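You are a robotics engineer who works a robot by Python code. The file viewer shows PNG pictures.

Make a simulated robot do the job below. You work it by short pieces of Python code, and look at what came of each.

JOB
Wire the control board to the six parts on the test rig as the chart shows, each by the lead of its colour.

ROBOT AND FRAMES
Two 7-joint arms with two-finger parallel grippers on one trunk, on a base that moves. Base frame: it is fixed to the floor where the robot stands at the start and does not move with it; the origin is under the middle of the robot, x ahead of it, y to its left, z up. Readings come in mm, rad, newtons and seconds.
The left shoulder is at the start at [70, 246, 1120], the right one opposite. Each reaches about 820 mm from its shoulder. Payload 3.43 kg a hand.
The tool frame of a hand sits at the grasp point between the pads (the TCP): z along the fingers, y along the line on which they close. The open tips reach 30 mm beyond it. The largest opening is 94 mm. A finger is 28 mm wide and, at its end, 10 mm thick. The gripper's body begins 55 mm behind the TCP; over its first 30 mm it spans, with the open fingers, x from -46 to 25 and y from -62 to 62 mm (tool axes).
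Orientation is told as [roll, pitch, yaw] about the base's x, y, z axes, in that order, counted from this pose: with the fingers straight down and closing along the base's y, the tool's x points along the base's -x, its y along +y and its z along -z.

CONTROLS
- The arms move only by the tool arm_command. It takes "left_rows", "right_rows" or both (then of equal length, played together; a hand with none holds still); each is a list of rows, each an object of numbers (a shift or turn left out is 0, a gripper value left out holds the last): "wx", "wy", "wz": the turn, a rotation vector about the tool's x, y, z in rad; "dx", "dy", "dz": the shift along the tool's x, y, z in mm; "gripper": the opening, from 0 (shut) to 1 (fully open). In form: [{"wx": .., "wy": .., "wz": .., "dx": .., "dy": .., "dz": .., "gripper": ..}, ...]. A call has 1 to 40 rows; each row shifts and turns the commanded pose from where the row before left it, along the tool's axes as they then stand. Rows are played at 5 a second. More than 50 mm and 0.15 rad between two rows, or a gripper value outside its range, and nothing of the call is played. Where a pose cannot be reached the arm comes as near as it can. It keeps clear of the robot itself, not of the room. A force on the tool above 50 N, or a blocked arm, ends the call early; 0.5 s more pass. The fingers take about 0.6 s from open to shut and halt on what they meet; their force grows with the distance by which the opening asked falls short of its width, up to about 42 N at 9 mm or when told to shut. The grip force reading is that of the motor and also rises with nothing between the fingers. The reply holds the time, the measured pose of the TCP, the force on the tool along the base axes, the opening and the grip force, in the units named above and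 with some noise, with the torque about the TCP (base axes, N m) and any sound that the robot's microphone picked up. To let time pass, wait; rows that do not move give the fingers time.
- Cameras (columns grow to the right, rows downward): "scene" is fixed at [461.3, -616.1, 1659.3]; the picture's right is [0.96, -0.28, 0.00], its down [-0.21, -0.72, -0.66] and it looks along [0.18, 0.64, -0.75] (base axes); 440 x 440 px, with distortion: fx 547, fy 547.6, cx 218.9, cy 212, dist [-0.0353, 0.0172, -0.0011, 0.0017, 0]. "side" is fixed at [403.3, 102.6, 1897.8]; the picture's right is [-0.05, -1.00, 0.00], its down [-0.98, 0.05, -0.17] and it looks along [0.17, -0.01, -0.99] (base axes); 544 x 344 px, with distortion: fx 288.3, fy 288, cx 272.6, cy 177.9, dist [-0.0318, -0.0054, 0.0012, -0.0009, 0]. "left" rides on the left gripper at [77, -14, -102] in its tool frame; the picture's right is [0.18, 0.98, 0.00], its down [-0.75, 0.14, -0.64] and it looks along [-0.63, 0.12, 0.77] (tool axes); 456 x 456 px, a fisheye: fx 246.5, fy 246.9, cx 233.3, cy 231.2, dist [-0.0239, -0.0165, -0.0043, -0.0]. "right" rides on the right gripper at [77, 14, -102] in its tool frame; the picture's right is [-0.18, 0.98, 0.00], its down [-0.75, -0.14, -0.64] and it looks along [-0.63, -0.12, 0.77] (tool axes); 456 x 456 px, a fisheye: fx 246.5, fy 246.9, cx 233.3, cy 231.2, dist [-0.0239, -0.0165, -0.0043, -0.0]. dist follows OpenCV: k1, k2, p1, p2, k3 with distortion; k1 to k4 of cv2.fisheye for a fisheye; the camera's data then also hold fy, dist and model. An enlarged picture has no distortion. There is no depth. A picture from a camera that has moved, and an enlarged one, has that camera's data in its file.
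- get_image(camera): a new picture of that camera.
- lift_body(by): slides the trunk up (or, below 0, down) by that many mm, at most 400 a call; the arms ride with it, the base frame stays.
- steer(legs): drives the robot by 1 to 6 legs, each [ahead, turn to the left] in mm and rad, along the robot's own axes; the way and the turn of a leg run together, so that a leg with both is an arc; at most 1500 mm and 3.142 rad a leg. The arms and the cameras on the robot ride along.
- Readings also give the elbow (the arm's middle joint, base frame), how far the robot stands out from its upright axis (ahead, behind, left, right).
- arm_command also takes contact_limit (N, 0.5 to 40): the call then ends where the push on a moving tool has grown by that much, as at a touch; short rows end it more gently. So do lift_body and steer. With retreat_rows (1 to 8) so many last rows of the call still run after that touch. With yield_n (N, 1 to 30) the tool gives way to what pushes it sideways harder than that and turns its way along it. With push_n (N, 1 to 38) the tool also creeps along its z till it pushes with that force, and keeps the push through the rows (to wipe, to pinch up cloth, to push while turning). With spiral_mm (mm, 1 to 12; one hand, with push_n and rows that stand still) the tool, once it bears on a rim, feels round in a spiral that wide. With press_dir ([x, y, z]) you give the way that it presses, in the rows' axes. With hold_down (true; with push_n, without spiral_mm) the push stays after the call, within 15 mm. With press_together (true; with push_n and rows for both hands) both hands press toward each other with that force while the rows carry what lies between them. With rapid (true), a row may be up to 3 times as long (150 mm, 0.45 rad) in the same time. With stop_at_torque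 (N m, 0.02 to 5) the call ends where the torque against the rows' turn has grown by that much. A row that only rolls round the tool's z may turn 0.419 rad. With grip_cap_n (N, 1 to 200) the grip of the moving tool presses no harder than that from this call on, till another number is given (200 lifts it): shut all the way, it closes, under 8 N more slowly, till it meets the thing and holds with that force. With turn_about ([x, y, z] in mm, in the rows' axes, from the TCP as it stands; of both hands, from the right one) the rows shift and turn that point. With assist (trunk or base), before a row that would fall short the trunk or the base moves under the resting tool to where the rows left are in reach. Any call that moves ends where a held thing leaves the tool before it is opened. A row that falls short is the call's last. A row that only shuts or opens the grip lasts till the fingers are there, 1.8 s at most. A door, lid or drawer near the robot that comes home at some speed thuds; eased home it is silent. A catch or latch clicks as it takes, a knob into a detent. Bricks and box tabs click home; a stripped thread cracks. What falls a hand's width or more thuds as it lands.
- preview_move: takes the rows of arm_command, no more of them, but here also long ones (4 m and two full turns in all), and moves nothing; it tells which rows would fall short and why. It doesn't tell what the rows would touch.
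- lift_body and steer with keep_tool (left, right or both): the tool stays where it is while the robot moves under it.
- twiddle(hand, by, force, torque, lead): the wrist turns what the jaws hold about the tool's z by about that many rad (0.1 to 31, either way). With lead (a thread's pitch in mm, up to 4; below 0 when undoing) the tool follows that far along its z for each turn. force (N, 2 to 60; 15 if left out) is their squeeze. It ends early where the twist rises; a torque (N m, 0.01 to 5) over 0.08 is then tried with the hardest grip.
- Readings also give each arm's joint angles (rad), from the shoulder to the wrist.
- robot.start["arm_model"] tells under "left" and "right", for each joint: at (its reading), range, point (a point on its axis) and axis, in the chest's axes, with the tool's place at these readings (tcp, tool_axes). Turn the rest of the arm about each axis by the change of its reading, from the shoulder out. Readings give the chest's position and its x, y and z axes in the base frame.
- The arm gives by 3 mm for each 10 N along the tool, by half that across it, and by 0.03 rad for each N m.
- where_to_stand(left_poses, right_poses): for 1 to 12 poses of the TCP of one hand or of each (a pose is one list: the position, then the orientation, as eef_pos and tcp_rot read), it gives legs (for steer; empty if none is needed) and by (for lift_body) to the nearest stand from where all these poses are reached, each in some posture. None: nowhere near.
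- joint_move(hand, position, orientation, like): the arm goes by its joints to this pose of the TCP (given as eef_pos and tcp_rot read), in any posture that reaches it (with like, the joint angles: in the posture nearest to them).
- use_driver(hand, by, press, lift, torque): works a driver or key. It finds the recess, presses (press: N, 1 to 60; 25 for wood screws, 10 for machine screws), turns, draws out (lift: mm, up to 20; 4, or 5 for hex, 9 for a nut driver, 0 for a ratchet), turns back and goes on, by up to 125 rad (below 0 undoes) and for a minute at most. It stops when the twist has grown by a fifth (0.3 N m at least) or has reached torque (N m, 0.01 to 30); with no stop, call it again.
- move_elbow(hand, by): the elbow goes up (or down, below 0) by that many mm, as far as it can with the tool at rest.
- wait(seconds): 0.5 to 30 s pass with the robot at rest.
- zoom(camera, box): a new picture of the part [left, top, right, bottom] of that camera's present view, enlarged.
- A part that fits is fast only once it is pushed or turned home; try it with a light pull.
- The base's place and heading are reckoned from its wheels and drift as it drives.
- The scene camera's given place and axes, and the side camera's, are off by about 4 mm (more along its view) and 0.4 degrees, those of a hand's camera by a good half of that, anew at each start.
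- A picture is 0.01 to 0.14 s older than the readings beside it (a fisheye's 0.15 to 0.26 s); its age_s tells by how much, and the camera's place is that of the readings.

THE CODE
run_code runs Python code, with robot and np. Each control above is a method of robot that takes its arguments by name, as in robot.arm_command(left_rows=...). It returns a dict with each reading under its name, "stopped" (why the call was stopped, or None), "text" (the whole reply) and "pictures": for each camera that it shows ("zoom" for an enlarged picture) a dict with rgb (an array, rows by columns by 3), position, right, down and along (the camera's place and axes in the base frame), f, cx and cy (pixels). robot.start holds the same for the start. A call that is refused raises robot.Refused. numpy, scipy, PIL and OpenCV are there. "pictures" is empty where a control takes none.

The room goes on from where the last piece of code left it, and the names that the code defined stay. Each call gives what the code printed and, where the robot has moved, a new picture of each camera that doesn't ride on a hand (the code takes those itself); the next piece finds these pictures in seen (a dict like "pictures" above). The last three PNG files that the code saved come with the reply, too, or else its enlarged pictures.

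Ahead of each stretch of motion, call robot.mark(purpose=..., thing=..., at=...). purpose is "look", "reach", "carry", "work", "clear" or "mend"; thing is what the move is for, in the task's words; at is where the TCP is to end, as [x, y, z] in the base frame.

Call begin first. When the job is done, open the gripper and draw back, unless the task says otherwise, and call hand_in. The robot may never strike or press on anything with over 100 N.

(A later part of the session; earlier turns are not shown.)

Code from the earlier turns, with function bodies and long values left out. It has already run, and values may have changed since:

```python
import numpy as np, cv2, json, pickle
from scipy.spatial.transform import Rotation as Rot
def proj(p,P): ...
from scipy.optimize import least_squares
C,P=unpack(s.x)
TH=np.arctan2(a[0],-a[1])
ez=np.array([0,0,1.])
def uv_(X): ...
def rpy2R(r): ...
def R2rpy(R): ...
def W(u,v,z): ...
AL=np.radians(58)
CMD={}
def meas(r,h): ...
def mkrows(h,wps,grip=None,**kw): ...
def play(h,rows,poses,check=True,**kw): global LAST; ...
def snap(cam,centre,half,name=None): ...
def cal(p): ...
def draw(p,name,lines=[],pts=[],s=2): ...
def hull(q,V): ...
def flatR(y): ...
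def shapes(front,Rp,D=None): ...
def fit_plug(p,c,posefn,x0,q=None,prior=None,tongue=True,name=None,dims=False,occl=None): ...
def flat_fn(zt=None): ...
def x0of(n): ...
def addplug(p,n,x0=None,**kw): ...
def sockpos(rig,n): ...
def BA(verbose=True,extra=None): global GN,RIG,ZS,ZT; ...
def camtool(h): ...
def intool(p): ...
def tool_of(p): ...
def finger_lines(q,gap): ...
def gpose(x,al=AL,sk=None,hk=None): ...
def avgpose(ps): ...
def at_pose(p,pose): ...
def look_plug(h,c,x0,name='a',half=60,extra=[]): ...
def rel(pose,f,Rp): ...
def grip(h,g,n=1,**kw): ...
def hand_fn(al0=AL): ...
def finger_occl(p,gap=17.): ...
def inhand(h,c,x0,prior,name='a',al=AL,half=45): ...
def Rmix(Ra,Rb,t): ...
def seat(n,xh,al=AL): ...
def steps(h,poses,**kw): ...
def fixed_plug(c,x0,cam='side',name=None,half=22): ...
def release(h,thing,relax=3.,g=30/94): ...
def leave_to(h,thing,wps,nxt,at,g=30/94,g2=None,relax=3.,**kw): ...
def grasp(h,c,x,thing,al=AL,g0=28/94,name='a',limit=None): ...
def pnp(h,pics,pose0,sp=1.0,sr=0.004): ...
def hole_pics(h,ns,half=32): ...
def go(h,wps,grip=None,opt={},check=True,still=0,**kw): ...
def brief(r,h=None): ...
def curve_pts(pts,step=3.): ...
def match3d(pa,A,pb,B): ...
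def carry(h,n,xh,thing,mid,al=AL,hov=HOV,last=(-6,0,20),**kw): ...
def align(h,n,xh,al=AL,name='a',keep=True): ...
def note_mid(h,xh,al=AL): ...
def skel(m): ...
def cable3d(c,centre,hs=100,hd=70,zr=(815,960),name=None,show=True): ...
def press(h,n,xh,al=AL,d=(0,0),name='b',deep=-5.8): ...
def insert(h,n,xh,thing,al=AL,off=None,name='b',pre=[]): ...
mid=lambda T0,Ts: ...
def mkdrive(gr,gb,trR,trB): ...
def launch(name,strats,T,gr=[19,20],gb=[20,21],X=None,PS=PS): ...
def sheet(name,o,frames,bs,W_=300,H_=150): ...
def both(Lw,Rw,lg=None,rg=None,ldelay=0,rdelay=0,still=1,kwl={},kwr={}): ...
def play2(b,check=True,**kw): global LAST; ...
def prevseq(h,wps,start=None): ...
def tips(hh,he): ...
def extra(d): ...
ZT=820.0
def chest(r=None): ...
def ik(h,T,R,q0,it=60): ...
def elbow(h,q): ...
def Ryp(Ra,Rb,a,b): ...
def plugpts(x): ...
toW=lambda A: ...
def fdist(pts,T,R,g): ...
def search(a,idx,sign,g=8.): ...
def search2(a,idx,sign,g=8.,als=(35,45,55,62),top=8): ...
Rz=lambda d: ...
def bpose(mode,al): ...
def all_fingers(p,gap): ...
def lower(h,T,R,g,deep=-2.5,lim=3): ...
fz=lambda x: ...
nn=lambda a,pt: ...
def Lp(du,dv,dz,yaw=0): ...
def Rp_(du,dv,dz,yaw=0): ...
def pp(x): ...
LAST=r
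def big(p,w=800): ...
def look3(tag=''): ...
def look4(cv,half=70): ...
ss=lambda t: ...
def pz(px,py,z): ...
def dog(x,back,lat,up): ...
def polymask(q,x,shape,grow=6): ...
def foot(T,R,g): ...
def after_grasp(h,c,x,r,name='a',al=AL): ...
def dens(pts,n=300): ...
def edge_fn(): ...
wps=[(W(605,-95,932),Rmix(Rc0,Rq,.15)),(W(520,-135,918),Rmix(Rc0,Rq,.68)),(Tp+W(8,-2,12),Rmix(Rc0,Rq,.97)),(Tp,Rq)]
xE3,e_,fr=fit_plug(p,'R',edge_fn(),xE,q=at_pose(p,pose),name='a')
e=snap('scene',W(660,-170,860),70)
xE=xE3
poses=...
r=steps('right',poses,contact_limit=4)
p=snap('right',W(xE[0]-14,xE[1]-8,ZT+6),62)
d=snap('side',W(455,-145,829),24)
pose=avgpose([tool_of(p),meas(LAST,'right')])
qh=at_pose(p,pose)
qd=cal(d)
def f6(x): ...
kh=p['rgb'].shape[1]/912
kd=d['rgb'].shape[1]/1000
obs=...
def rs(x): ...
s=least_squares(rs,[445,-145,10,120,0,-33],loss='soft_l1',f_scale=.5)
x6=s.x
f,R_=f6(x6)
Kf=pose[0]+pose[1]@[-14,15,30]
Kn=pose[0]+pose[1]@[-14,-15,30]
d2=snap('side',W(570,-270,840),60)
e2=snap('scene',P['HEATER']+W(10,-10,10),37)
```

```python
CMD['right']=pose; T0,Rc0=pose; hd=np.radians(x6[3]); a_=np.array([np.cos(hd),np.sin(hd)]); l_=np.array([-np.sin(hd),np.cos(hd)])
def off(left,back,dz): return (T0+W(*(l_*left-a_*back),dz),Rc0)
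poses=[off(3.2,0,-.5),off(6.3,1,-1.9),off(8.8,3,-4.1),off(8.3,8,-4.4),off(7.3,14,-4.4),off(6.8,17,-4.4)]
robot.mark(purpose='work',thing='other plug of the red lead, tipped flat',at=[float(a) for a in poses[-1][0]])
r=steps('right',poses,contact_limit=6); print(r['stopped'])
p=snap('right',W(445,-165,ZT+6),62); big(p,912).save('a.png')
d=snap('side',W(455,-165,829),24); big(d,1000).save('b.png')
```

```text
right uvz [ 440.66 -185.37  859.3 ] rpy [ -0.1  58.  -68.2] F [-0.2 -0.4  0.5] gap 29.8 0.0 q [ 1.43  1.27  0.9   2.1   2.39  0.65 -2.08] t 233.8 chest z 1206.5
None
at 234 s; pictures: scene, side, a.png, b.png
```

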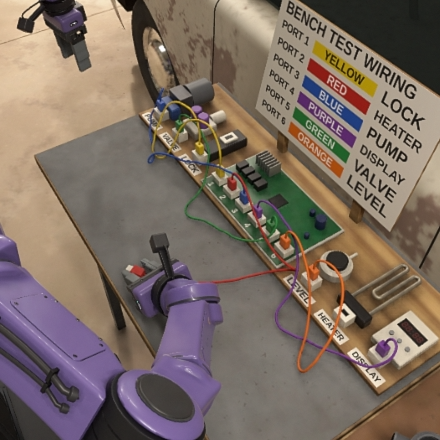

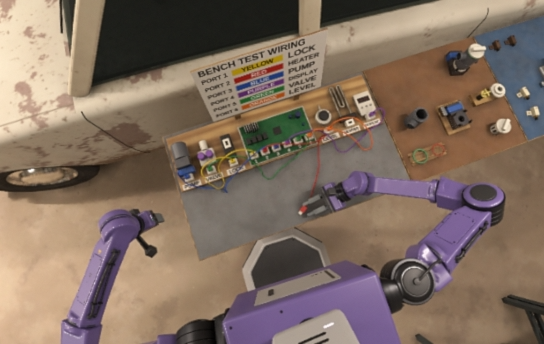

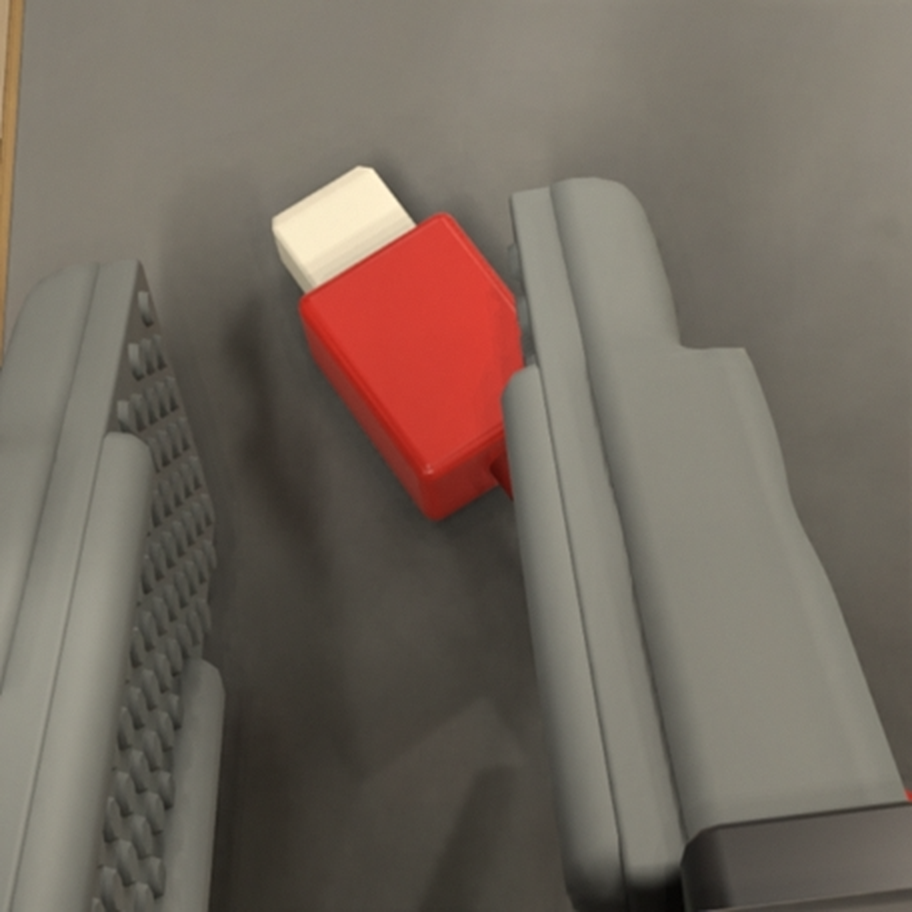

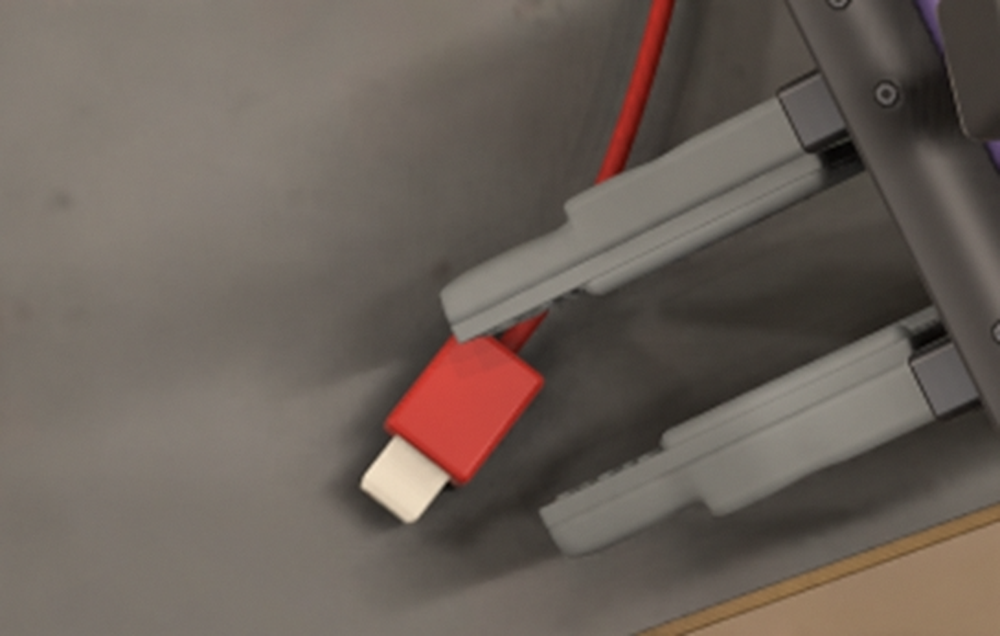

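```python
pose=avgpose([tool_of(p),meas(LAST,'right')]); qh=at_pose(p,pose); qd=cal(d); CMD['right']=pose
kh=p['rgb'].shape[1]/912; kd=d['rgb'].shape[1]/1000
obs=[(qh,np.array([303,297])*kh,[-.4,8.6,5.6]),(qh,np.array([445,215])*kh,[-.4,-8.6,5.6]),(qh,np.array([428,470])*kh,[-23.6,8.6,5.6]),(qh,np.array([436,518])*kh,[-23.6,8.6,-5.6]),
     (qh,np.array([273,217])*kh,[10.8,5.6,2.6]),(qh,np.array([365,166])*kh,[10.8,-5.6,2.6]),
     (qd,np.array([463,484])*kd,[-.4,8.6,5.6]),(qd,np.array([543,380])*kd,[-23.6,8.6,5.6]),(qd,np.array([386,429])*kd,[-.4,-8.6,5.6]),(qd,np.array([362,484])*kd,[10.8,-5.6,2.6]),(qd,np.array([411,522])*kd,[10.8,5.6,2.6])]
s=least_squares(rs,[435,-150,6,127,0,0],loss='soft_l1',f_scale=.5); x6=s.x; print(x6,np.abs(s.fun).round(1))
f,R_=f6(x6); Kf=pose[0]+pose[1]@[-14,15,30]
print('corner in plug axes',R_.T@(Kf-f),uv_(Kf))
edge=[Kf+pose[1]@[t_,0,0] for t_ in range(0,28,3)]; print([ (R_.T@(k_-f)).round(1).tolist() for k_ in edge])
xN,e_,fr=fit_plug(p,'R',flat_fn(),np.array([x6[0],x6[1],x6[3]]),q=qh,name='a'); print(xN,e_,fr)
xN2,e_,fr=fit_plug(d,'R',flat_fn(),xN,name='b'); print(xN2,e_,fr)
print(uv_(gpose(xN)[0]),np.degrees(R2rpy(gpose(xN)[1])))
d2=snap('side',W(540,-220,830),55); big(d2,1100).save('c.png')
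```

```text
[ 438.19 -143.01    6.62  122.33    2.38    3.61] [0.8 0.1 0.3 0.7 0.4 0.1 0.2 0.4 0.5 0.6 0.5 0.1 0.2 0.6 0.2 0.6 0.3 1.5 0.5 0.3 0.3 0.1]
corner in plug axes [-28.22  -0.57   3.86] [ 453.87 -166.27  831.61]
[[-28.2, -0.6, 3.9], [-26.9, -1.1, 6.5], [-25.6, -1.7, 9.1], [-24.3, -2.3, 11.8], [-23.0, -2.8, 14.4], [-21.7, -3.4, 17.1], [-20.4, -3.9, 19.7], [-19.1, -4.5, 22.4], [-17.8, -5.1, 25.0], [-16.5, -5.6, 27.6]]
[ 438.15 -142.56  119.95] 0.2411630308371884 0.6728971962616822
[ 438.04 -143.43  120.39] 0.24929848657098572 0.6486486486486487
[ 453.88 -169.87  848.37] [ -0.   58.  -43.4]
at 234 s; pictures: a.png, b.png, c.png
```

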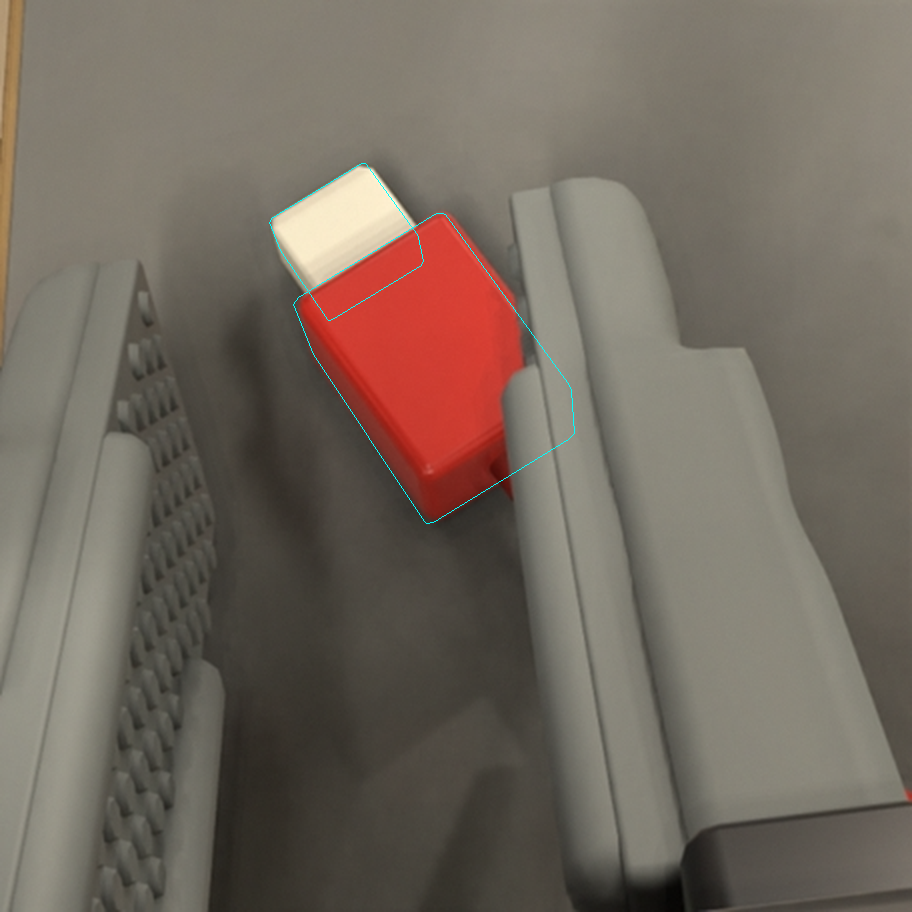

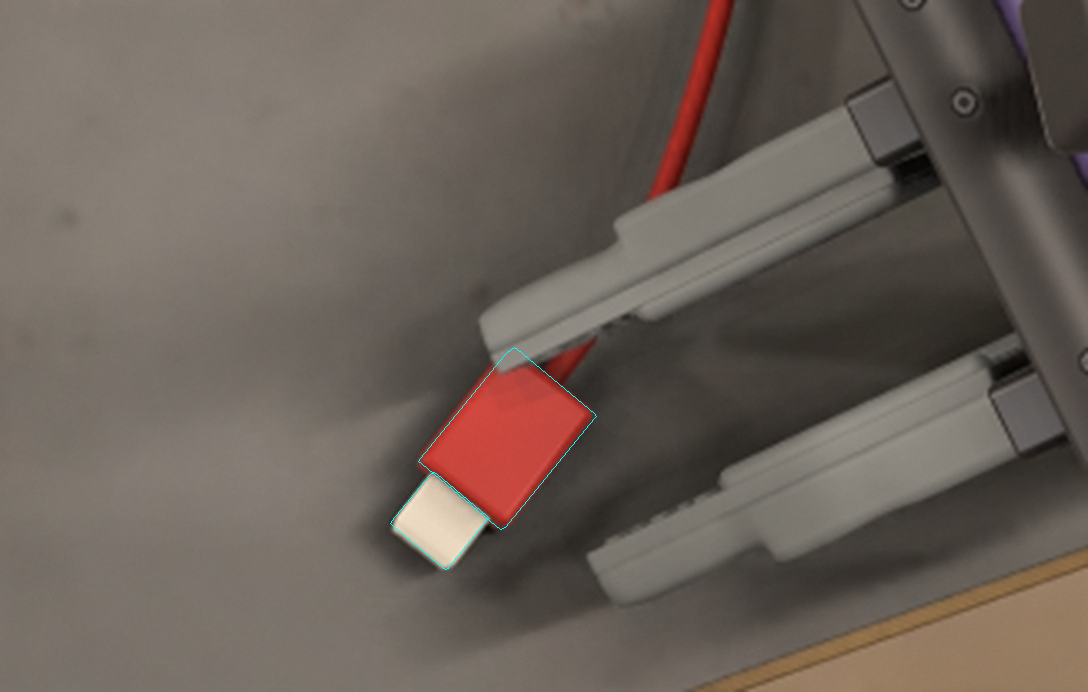

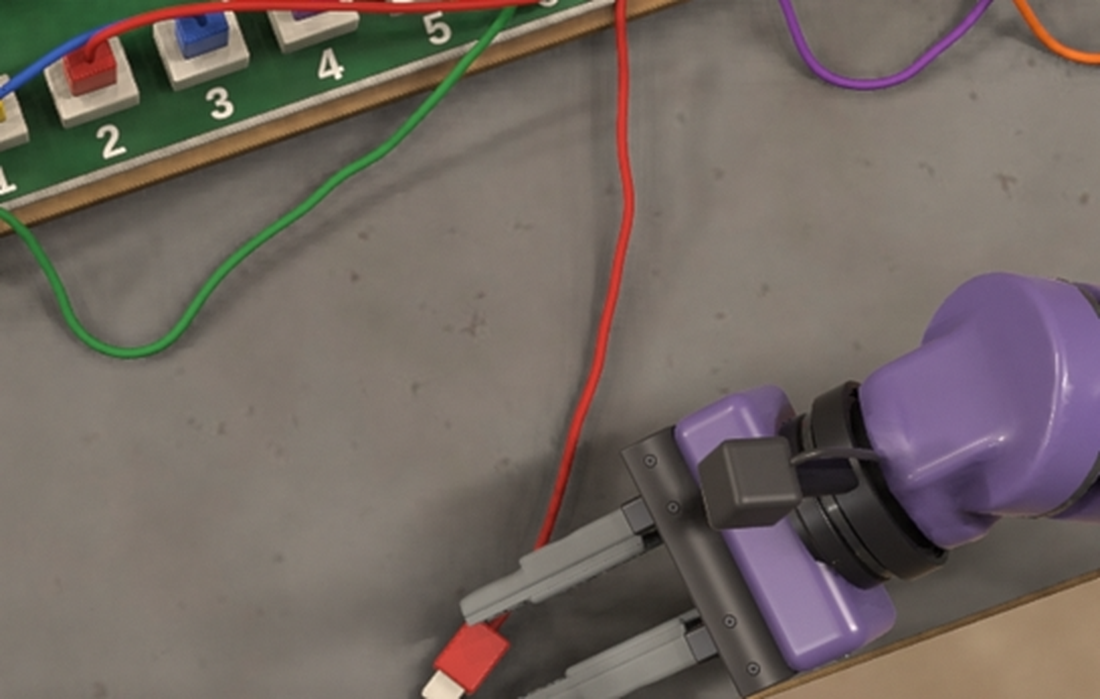

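```python
xN=np.array([438.1,-143.0,120.8])
Tg,Rg=gpose(xN); T0,Rc0=CMD['right']; hd=np.radians(xN[2]); a_=np.array([np.cos(hd),np.sin(hd)]); l_=np.array([-np.sin(hd),np.cos(hd)])
def kp(s_,l,z,t,g):
    R_=Rmix(Rc0,Rg,t); K=W(*(xN[:2]+a_*s_+l_*l),ZT+z); return (K-R_@[-14,g/2,30],R_)
poses=[kp(-29,-3.5,13,.2,30),kp(-29,-9,13.5,.5,30),kp(-27,-13.5,12.5,.8,30),kp(-22,-15,9.5,1,30),kp(-16,-15,4.5,1,30),kp(-13.7,-15,1.6,1,30),(Tg,Rg),(Tg,Rg)]
print(prevseq('right',poses))
robot.mark(purpose='reach',thing='other plug of the red lead',at=[float(a) for a in Tg])
r=steps('right',poses,contact_limit=4); print(r['stopped'])
p=snap('right',W(xN[0],xN[1]-6,ZT+6),62); pose=avgpose([tool_of(p),meas(LAST,'right')])
x_,e_,fr=fit_plug(p,'R',flat_fn(),xN,q=at_pose(p,pose),name='c'); print(x_,e_,fr)
if not r['stopped'] and fr>.6 and np.abs(x_[:2]-xN[:2]).max()<2.5 and abs(x_[2]-xN[2])<8:
    r=grip('right',0); xh=after_grasp('right','R',xN,r)
d=snap('side',W(455,-165,829),24); big(d,1000).save('b.png')
```

```text
ok
right uvz [ 453.19 -170.33  848.8 ] rpy [  0.1  58.2 -42.4] F [ 0.6 -0.5  0.1] gap 29.8 0.2 q [ 1.48  0.96  0.91  1.85  2.32  1.06 -2.34] t 236.1 chest z 1204.2
None
[ 437.56 -143.79  122.14] 0.2877696503734281 0.9636363636363636
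right uvz [ 453.32 -170.27  849.2 ] rpy [ -0.1  58.2 -42.6] F [-0.2 -0.5  2.5] gap 16.9 41.8 q [ 1.48  0.96  0.91  1.85  2.32  1.06 -2.34] t 236.7 chest z 1204.2
z [848.3 849.2 848.4] dn -0.27
lean err 0.12
in hand [ 0.24  0.28 -0.33  0.12  1.14 -0.03] 0.09 0.97
at 237 s; pictures: scene, side, c.png, a.png, b.png
```

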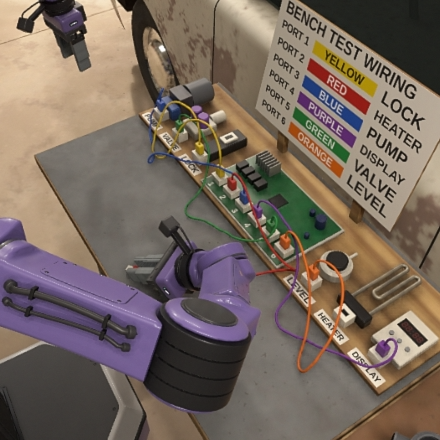

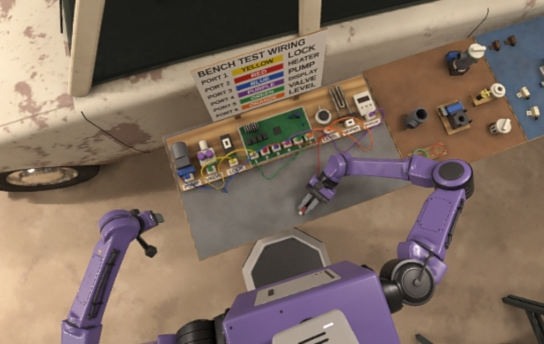

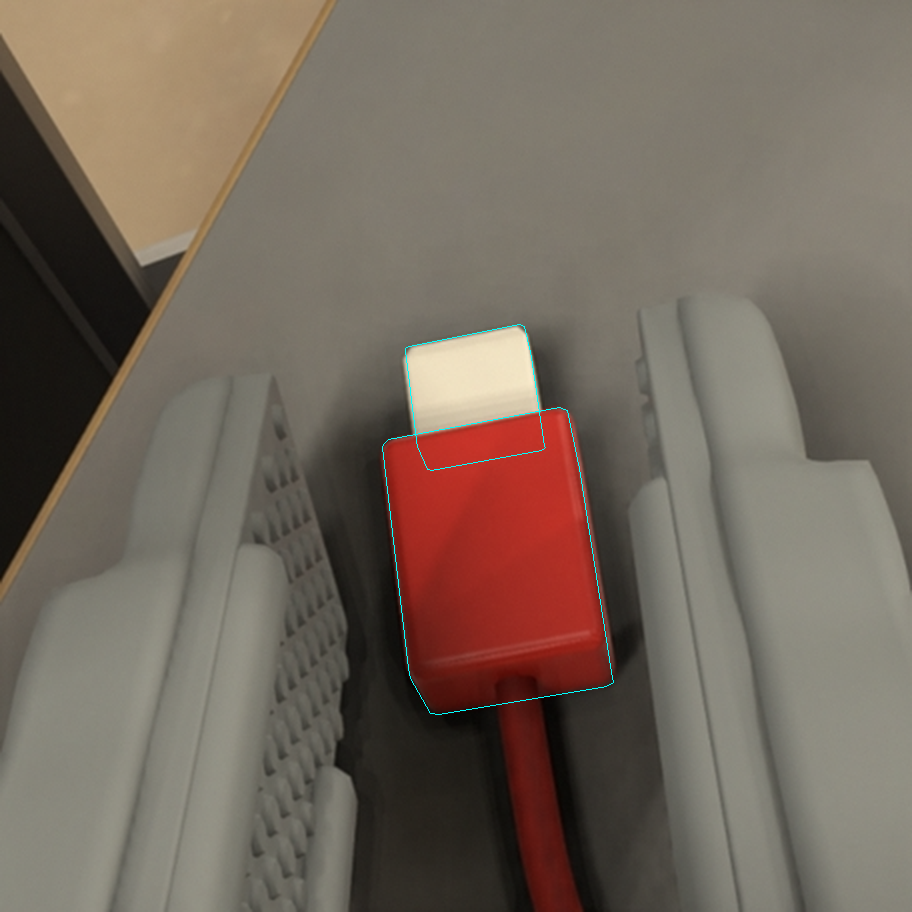

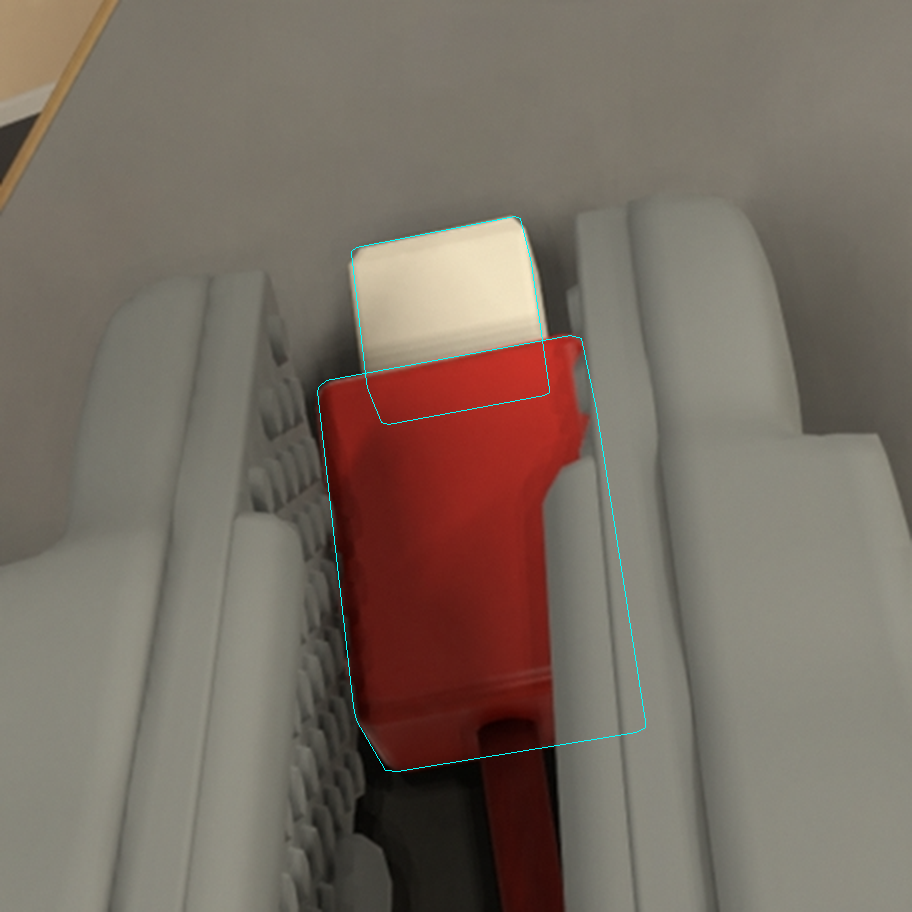

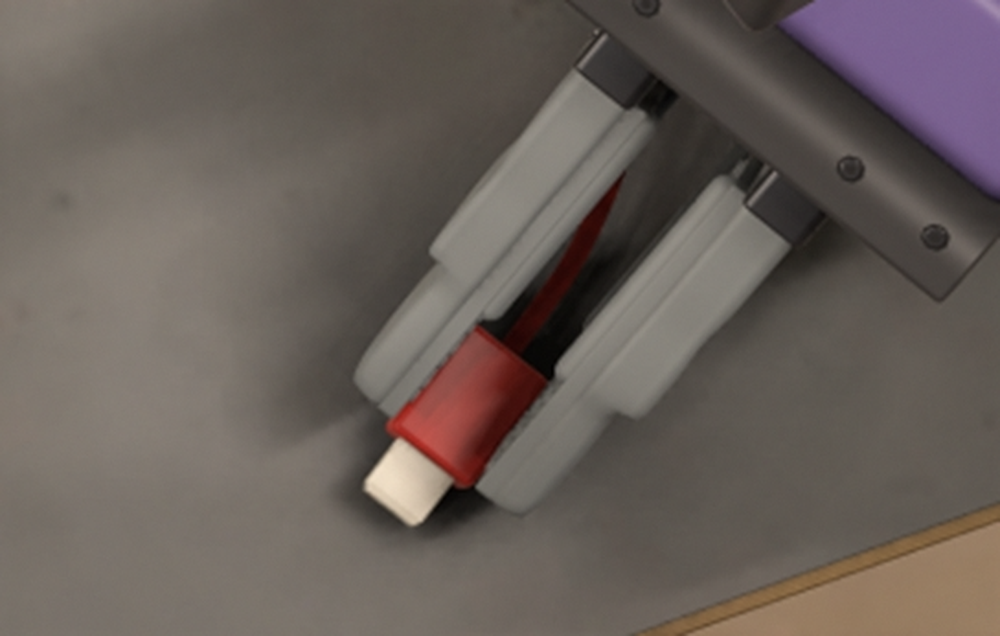

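```python
Ts,Rs=seat('HEATER',xh); T0,Rc0=CMD['right']; print(uv_(Ts))
wps=[(T0+W(5,-8,40),Rmix(Rc0,Rs,.06)),(W(505,-275,925),Rmix(Rc0,Rs,.42)),(W(565,-368,948),Rmix(Rc0,Rs,.8)),(Ts+W(-52,8,52),Rmix(Rc0,Rs,.99)),(Ts+W(-36,0,22),Rs)]
rows,poses=mkrows('right',wps)
print(len(rows),robot.preview_move(right_rows=rows)['text'])
qq=np.array(LAST['right_joint angles']); f_,Rp=hand_fn(AL)(xh)
for T_,R_ in poses:
    qq,ok=ik('right',T_,R_,qq)
    print(uv_(T_).round(0),'tip',uv_(T_+R_@(f_+11*Rp[:,0])).round(0),'cam',uv_(T_+R_@[77,14,-102]).round(0),'body',uv_(T_+R_@[-46,62,-55]).round(0),uv_(T_+R_@[-46,-62,-55]).round(0),qq.round(2),ok)
print(prevseq('right',poses+[(Ts+16*ez,Rs),(Ts-6*ez,Rs)]))
```

```text
[ 670.42 -435.46  885.78]
16 every row is in reach
[ 456. -173.  860.] tip [ 434. -138.  836.] cam [ 488. -203.  981.] body [ 546. -201.  853.] [ 441. -267.  851.] [ 1.52  0.98  0.89  1.89  2.28  1.06 -2.31] True
[ 462. -186.  887.] tip [ 441. -152.  859.] cam [ 485. -208. 1011.] body [ 554. -209.  889.] [ 452. -280.  881.] [ 1.66  1.03  0.86  1.97  2.18  1.09 -2.26] True
[ 471. -204.  898.] tip [ 451. -174.  867.] cam [ 482. -218. 1026.] body [ 563. -222.  911.] [ 467. -299.  897.] [ 1.76  1.06  0.82  2.    2.06  1.11 -2.25] True
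[ 481. -224.  906.] tip [ 462. -197.  871.] cam [ 479. -231. 1034.] body [ 572. -236.  930.] [ 482. -319.  911.] [ 1.85  1.1   0.79  2.03  1.95  1.14 -2.27] True
[ 490. -244.  913.] tip [ 474. -220.  875.] cam [ 475. -244. 1041.] body [ 579. -249.  947.] [ 496. -338.  924.] [ 1.93  1.14  0.75  2.06  1.83  1.17 -2.28] True
[ 500. -264.  921.] tip [ 487. -243.  879.] cam [ 471. -257. 1046.] body [ 584. -261.  964.] [ 510. -357.  938.] [ 2.02  1.18  0.72  2.09  1.71  1.19 -2.31] True
[ 511. -283.  927.] tip [ 501. -266.  883.] cam [ 468. -271. 1047.] body [ 590. -273.  978.] [ 524. -374.  951.] [ 2.09  1.22  0.69  2.11  1.59  1.21 -2.34] True
[ 522. -302.  932.] tip [ 516. -287.  886.] cam [ 466. -286. 1046.] body [ 595. -283.  990.] [ 538. -390.  962.] [ 2.15  1.26  0.66  2.13  1.48  1.22 -2.38] True
[ 534. -320.  936.] tip [ 532. -308.  889.] cam [ 465. -301. 1043.] body [ 598. -294. 1001.] [ 551. -405.  974.] [ 2.2   1.3   0.63  2.15  1.36  1.22 -2.42] True
[ 546. -338.  941.] tip [ 548. -329.  893.] cam [ 465. -318. 1038.] body [ 601. -305. 1010.] [ 564. -420.  985.] [ 2.25  1.35  0.6   2.17  1.23  1.22 -2.47] True
[ 558. -357.  945.] tip [ 565. -350.  897.] cam [ 466. -336. 1032.] body [ 604. -316. 1017.] [ 575. -435.  996.] [ 2.29  1.41  0.58  2.18  1.11  1.21 -2.52] True
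[ 574. -377.  946.] tip [ 586. -373.  899.] cam [ 472. -357. 1021.] body [ 609. -330. 1020.] [ 590. -451. 1003.] [ 2.31  1.46  0.56  2.17  1.01  1.17 -2.58] True
[ 594. -400.  942.] tip [ 610. -398.  897.] cam [ 483. -382. 1006.] body [ 619. -347. 1016.] [ 608. -470. 1005.] [ 2.3   1.48  0.55  2.13  0.93  1.07 -2.63] True
[ 615. -421.  933.] tip [ 635. -420.  889.] cam [ 498. -406.  985.] body [ 630. -363. 1006.] [ 626. -487. 1001.] [ 2.26  1.47  0.53  2.07  0.89  0.93 -2.64] True
[ 629. -432.  916.] tip [ 652. -432.  873.] cam [ 511. -419.  963.] body [ 640. -372.  988.] [ 639. -496.  985.] [ 2.2   1.4   0.52  1.99  0.88  0.79 -2.57] True
[ 634. -435.  908.] tip [ 657. -435.  865.] cam [ 515. -422.  954.] body [ 645. -375.  980.] [ 644. -499.  978.] [ 2.16  1.37  0.52  1.96  0.88  0.74 -2.54] True
ok
at 237 s; pictures: scene, side
```

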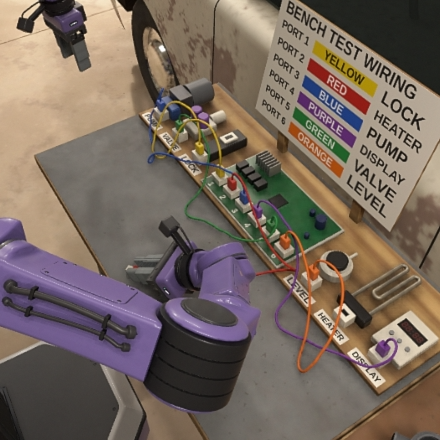

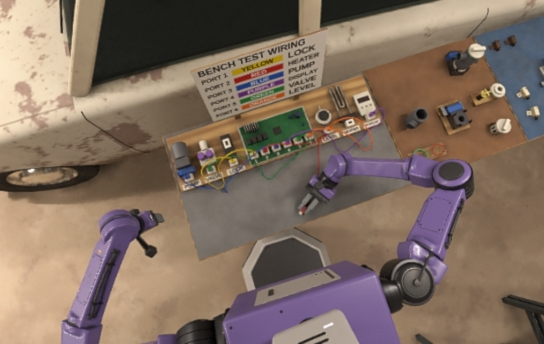

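```python
robot.mark(purpose='carry',thing='red lead plug to the HEATER socket',at=[float(a) for a in Ts])
r=go('right',wps)
big(robot.get_image(camera='right')['pictures']['right'],912).save('a.png')
e=snap('scene',W(650,-370,870),85); big(e,1000).save('b.png')
d=snap('side',W(640,-340,860),55); big(d,1100).save('c.png')
```

```text
right uvz [ 631.89 -436.2   906.5 ] rpy [  1.4 -32.2  15.9] F [-0.7  0.  -0.1] gap 16.6 42.1 q [ 2.14  1.39  0.55  1.97  0.87  0.74 -2.55] t 240.4 chest z 1204.2
rows 16 err [-2.53 -0.74 -1.28] [ 0.16 -0.29  0.08]
at 240 s; pictures: scene, side, a.png, b.png, c.png
```

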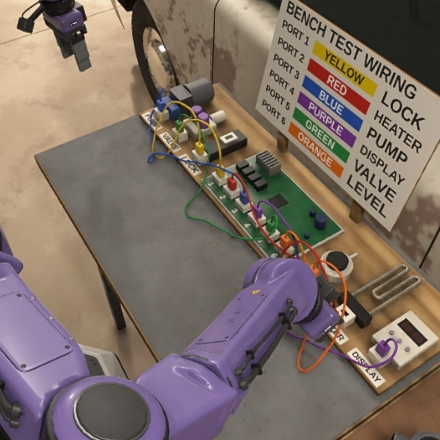

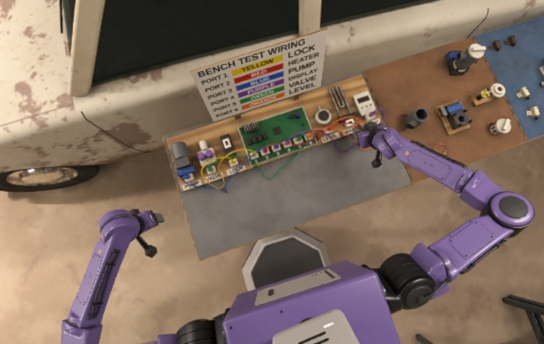

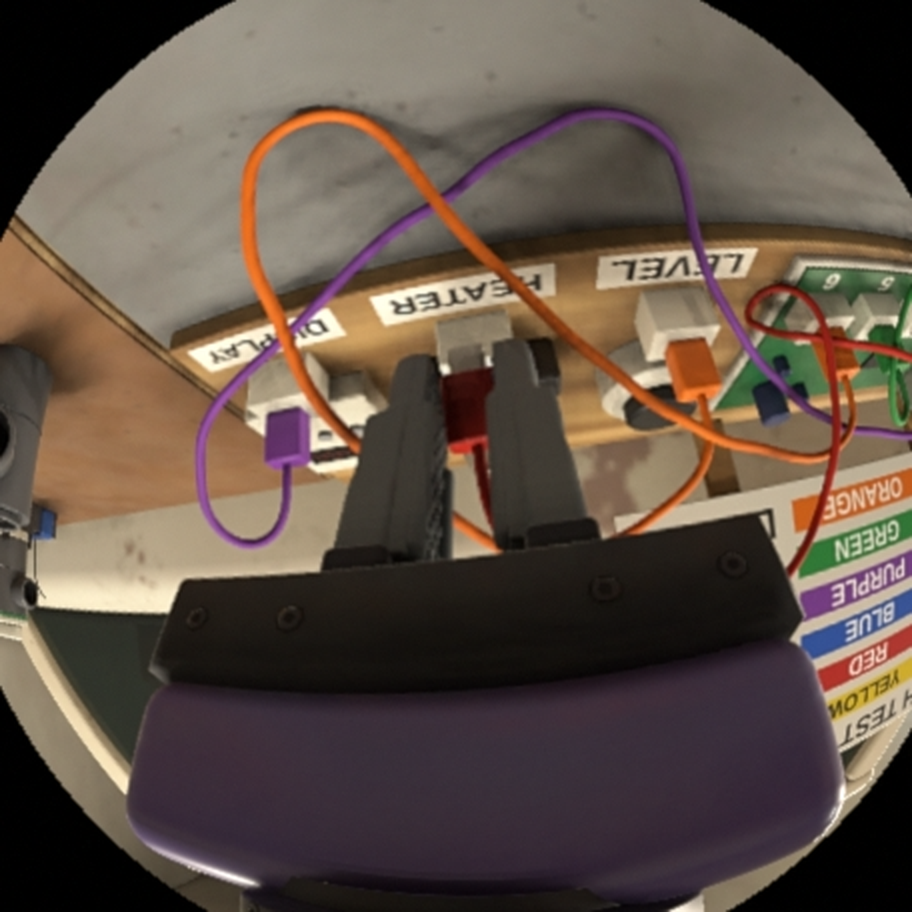

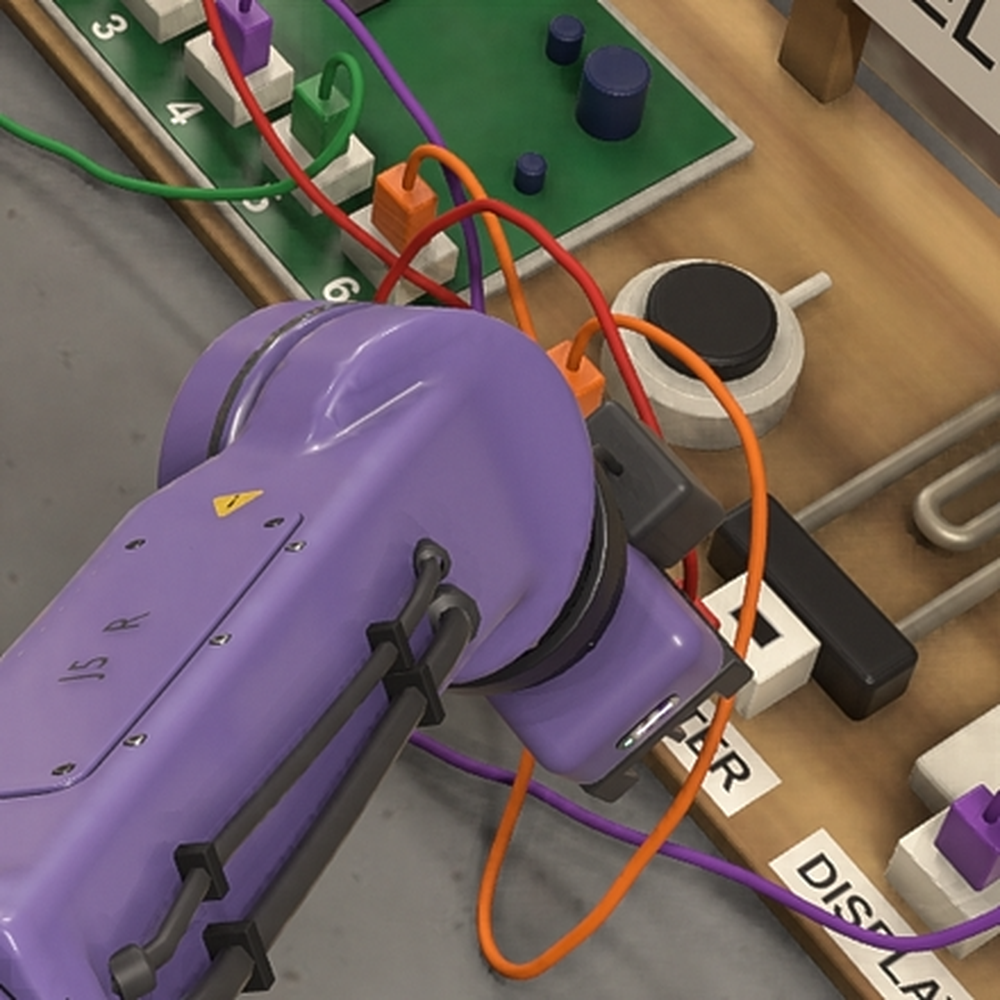

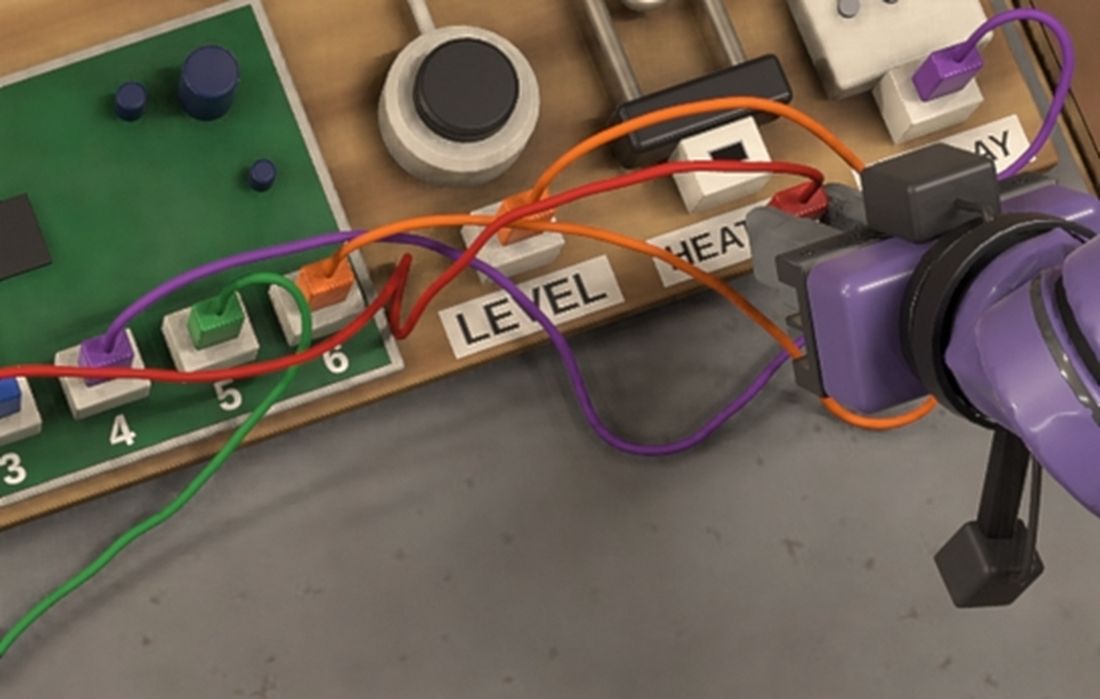

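```python
CMD['right']=avgpose([meas(LAST,'right'),CMD['right']])
r=steps('right',[(Ts+W(u_,0,z_),Rs) for u_,z_ in((-30,20),(-18,18),(-7,17.5),(-1,17.5),(0,17.5),(0,17.5))])
xh2=inhand('right','R',xh,[2,1,.05,.15,1,.3],name=None)
ok=align('right','HEATER',xh2); print(ok)
d=snap('side',W(670,-400,870),36); big(d,1100).save('c.png')
```

```text
right uvz [ 670.55 -436.08  903.8 ] rpy [  1.4 -32.2  15.9] F [-0.4 -0.3  0. ] gap 16.6 41.5 q [ 2.06  1.22  0.59  1.83  0.99  0.64 -2.5 ] t 241.9 chest z 1204.2
in hand [ 0.28  0.02 -0.33  0.12  1.16 -0.03] 0.09 0.88
cam [ 671.27 -435.33  902.22] read [ 670.55 -436.08  903.8 ] cmd [ 670.42 -435.46  903.28]
pnp ['HEATER'] shift [ 0.17 -0.19  0.29] [-0.08 -0.27 -0.07] rms 0.03
tip - socket [ 0.88 -0.14  6.61] axis [   0.53    0.02 -100.  ]
True
at 242 s; pictures: scene, side, a.png, c.png
```

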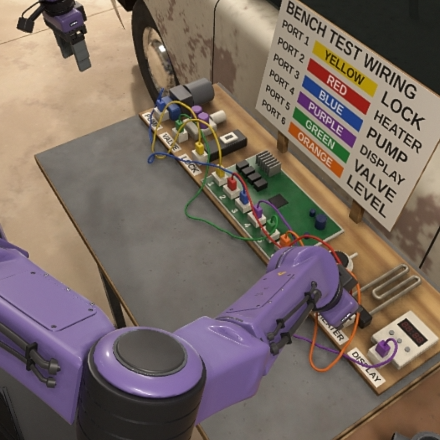

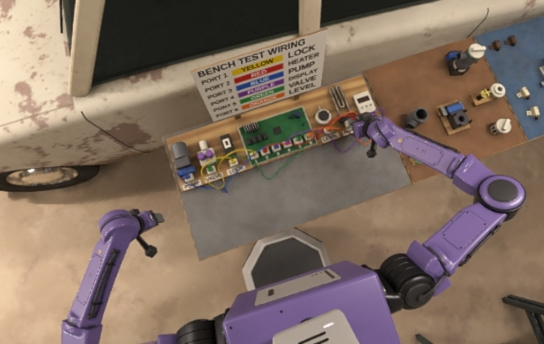

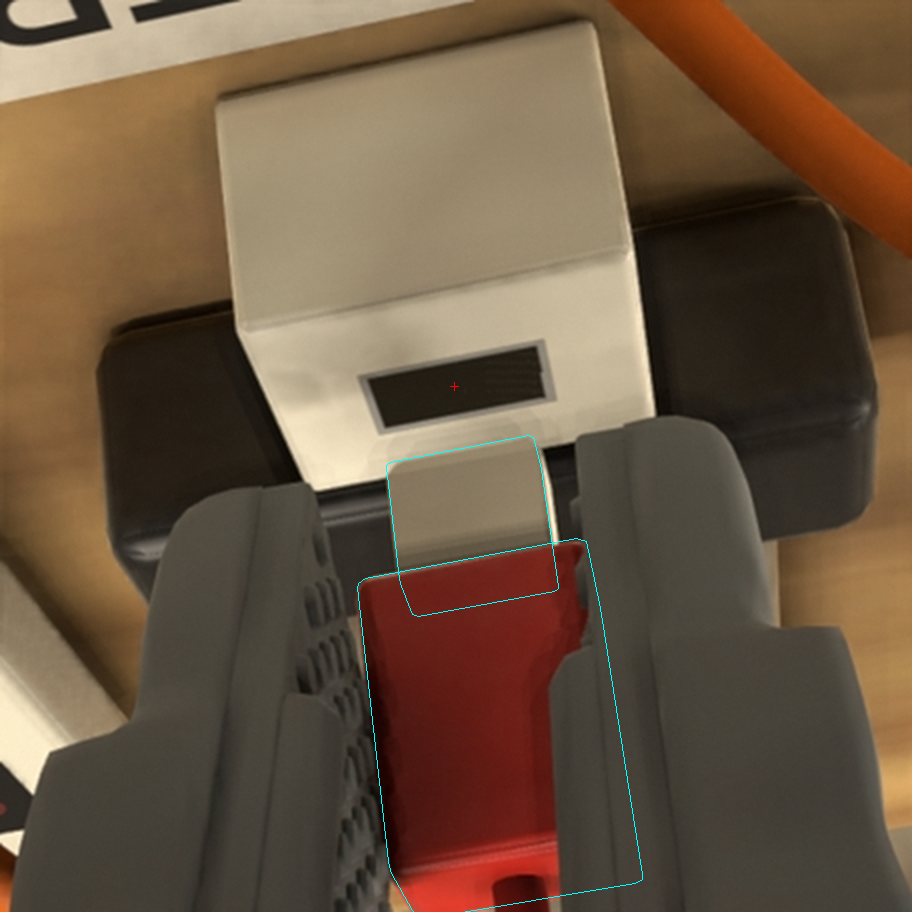

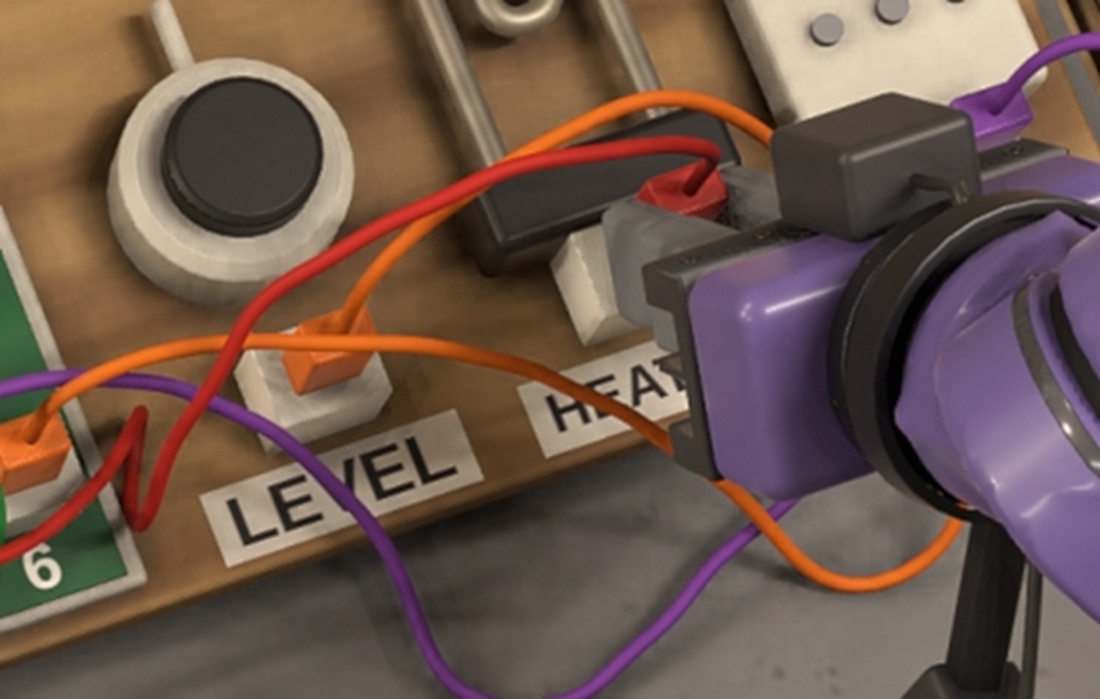

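```python
xh=xh2
ok=insert('right','HEATER',xh,'red lead plug into the HEATER socket',off=(0,-0.3)); print(ok)
```

```text
right uvz [ 670.44 -435.73  891.9 ] rpy [  1.2 -31.7  15.9] F [0.3 0.5 4.2] gap 16.6 41.7 q [ 2.03  1.2   0.59  1.81  0.99  0.62 -2.48] t 243.4 chest z 1204.3
entered: above seat 6.1
right uvz [ 669.74 -435.63  886.1 ] rpy [  1.4 -32.   16. ] F [-1.6  1.2  9.3] gap 16.6 41.3 q [ 2.    1.19  0.59  1.79  0.98  0.59 -2.44] t 244.6 chest z 1204.5
['heard: snap']
pressed: above seat [-0.68  0.11  0.29] snap True
right uvz [ 670.22 -435.77  886.4 ] rpy [  1.4 -31.3  15.9] F [-0.8  4.3 -4. ] gap 16.6 41.4 q [ 2.01  1.18  0.58  1.8   1.    0.6  -2.47] t 245.3 chest z 1204.2
pulled: above seat [-0.2  -0.03  0.59]
True
at 245 s; pictures: scene, side, b.png
```

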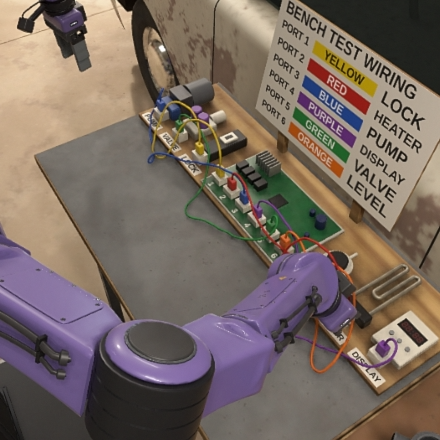

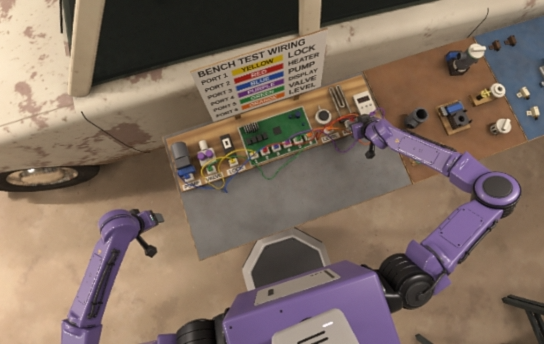

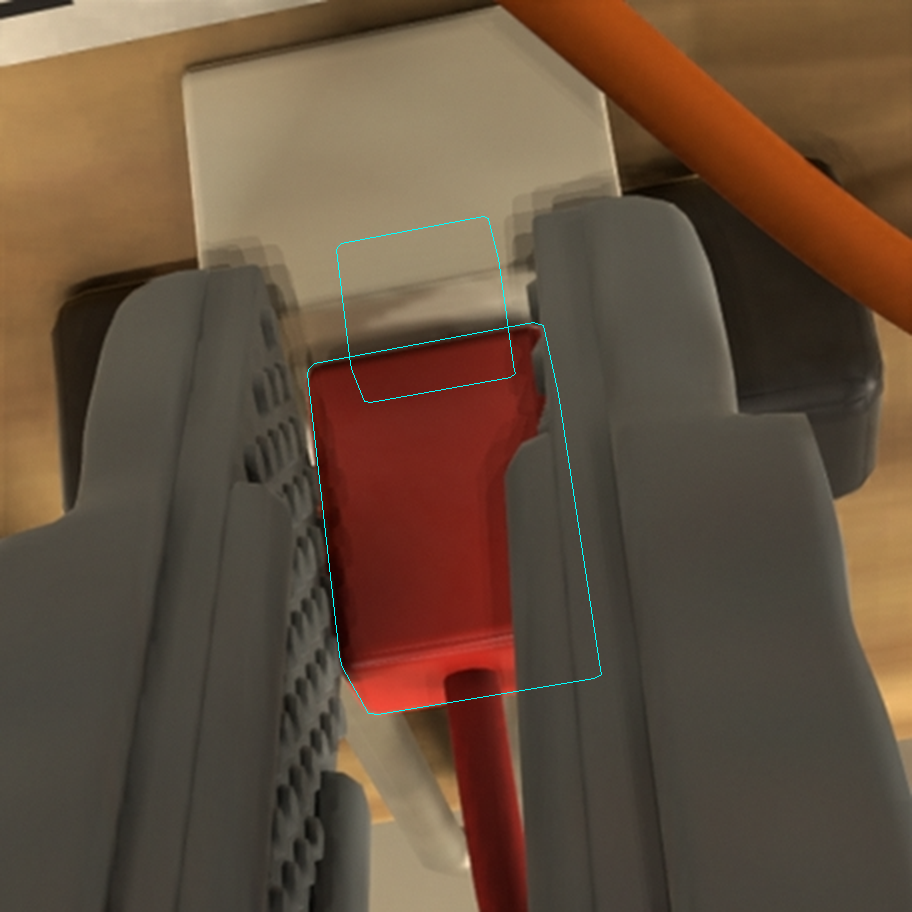

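```python
T0,Rc0=CMD['right']
out=(T0-2.5*ez-34*Rc0[:,2]+6*ez,Rc0)
for (pu,pv_,pz_,pit) in [(500,-660,995,-8),(520,-660,990,-5),(540,-660,985,0)]:
    Rpk=rpy2R(np.radians([0,pit,5])); Tpk=W(pu,pv_,pz_)
    wps=[out,(W(610,-442,965),Rc0),(W(545,-540,990),Rmix(Rc0,Rpk,.55)),(Tpk,Rpk)]
    rows,poses=mkrows('right',wps); t=robot.preview_move(right_rows=rows)['text']; print(len(rows),t[:170])
    if 'every row' in t: break
assert 'every row' in t
rows,poses=release('right','red lead plug in the HEATER socket',2.5,30/94); r=play('right',rows,poses,check=False)
wps[0]=(CMD['right'][0]-34*Rc0[:,2]+6*ez,Rc0)
robot.mark(purpose='clear',thing='red lead plug in the HEATER socket',at=[float(a) for a in Tpk])
r=go('right',wps,grip=[30/94,30/94,48/94,60/94])
e=snap('scene',W(680,-370,870),100); big(e,1100).save('b.png')
d=snap('side',W(660,-150,860),125); big(d,1500).save('c.png')
e=snap('scene',W(680,30,870),85); big(e,1100).save('a.png')
```

```text
10 every row is in reach
PREVIEW right hand would fall short: row 6, 7, 8, 9, 10 (row 6: joint 3, 7 at its end (1 is at the shoulder); short by 25.0 mm and 0.052 rad; another posture of the arm reaches the last pose; with assist the robot looks for a place from which the rows are in reach)
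Traceback (most recent call last):
  File "code150", line 13, in <module>
    r=go('right',wps,grip=[30/94,30/94,48/94,60/94])
  File "code45", line 4, in go
    r=play(h,rows,poses,check,**opt); brief(r,h)
  File "code20", line 41, in play
    if 'every row' not in pv['text']: print('PREVIEW',pv['text']); raise RuntimeError('short')
                                                                   ^^^^^^^^^^^^^^^^^^^^^^^^^^^
RuntimeError: short
at 246 s; pictures: scene, side
```

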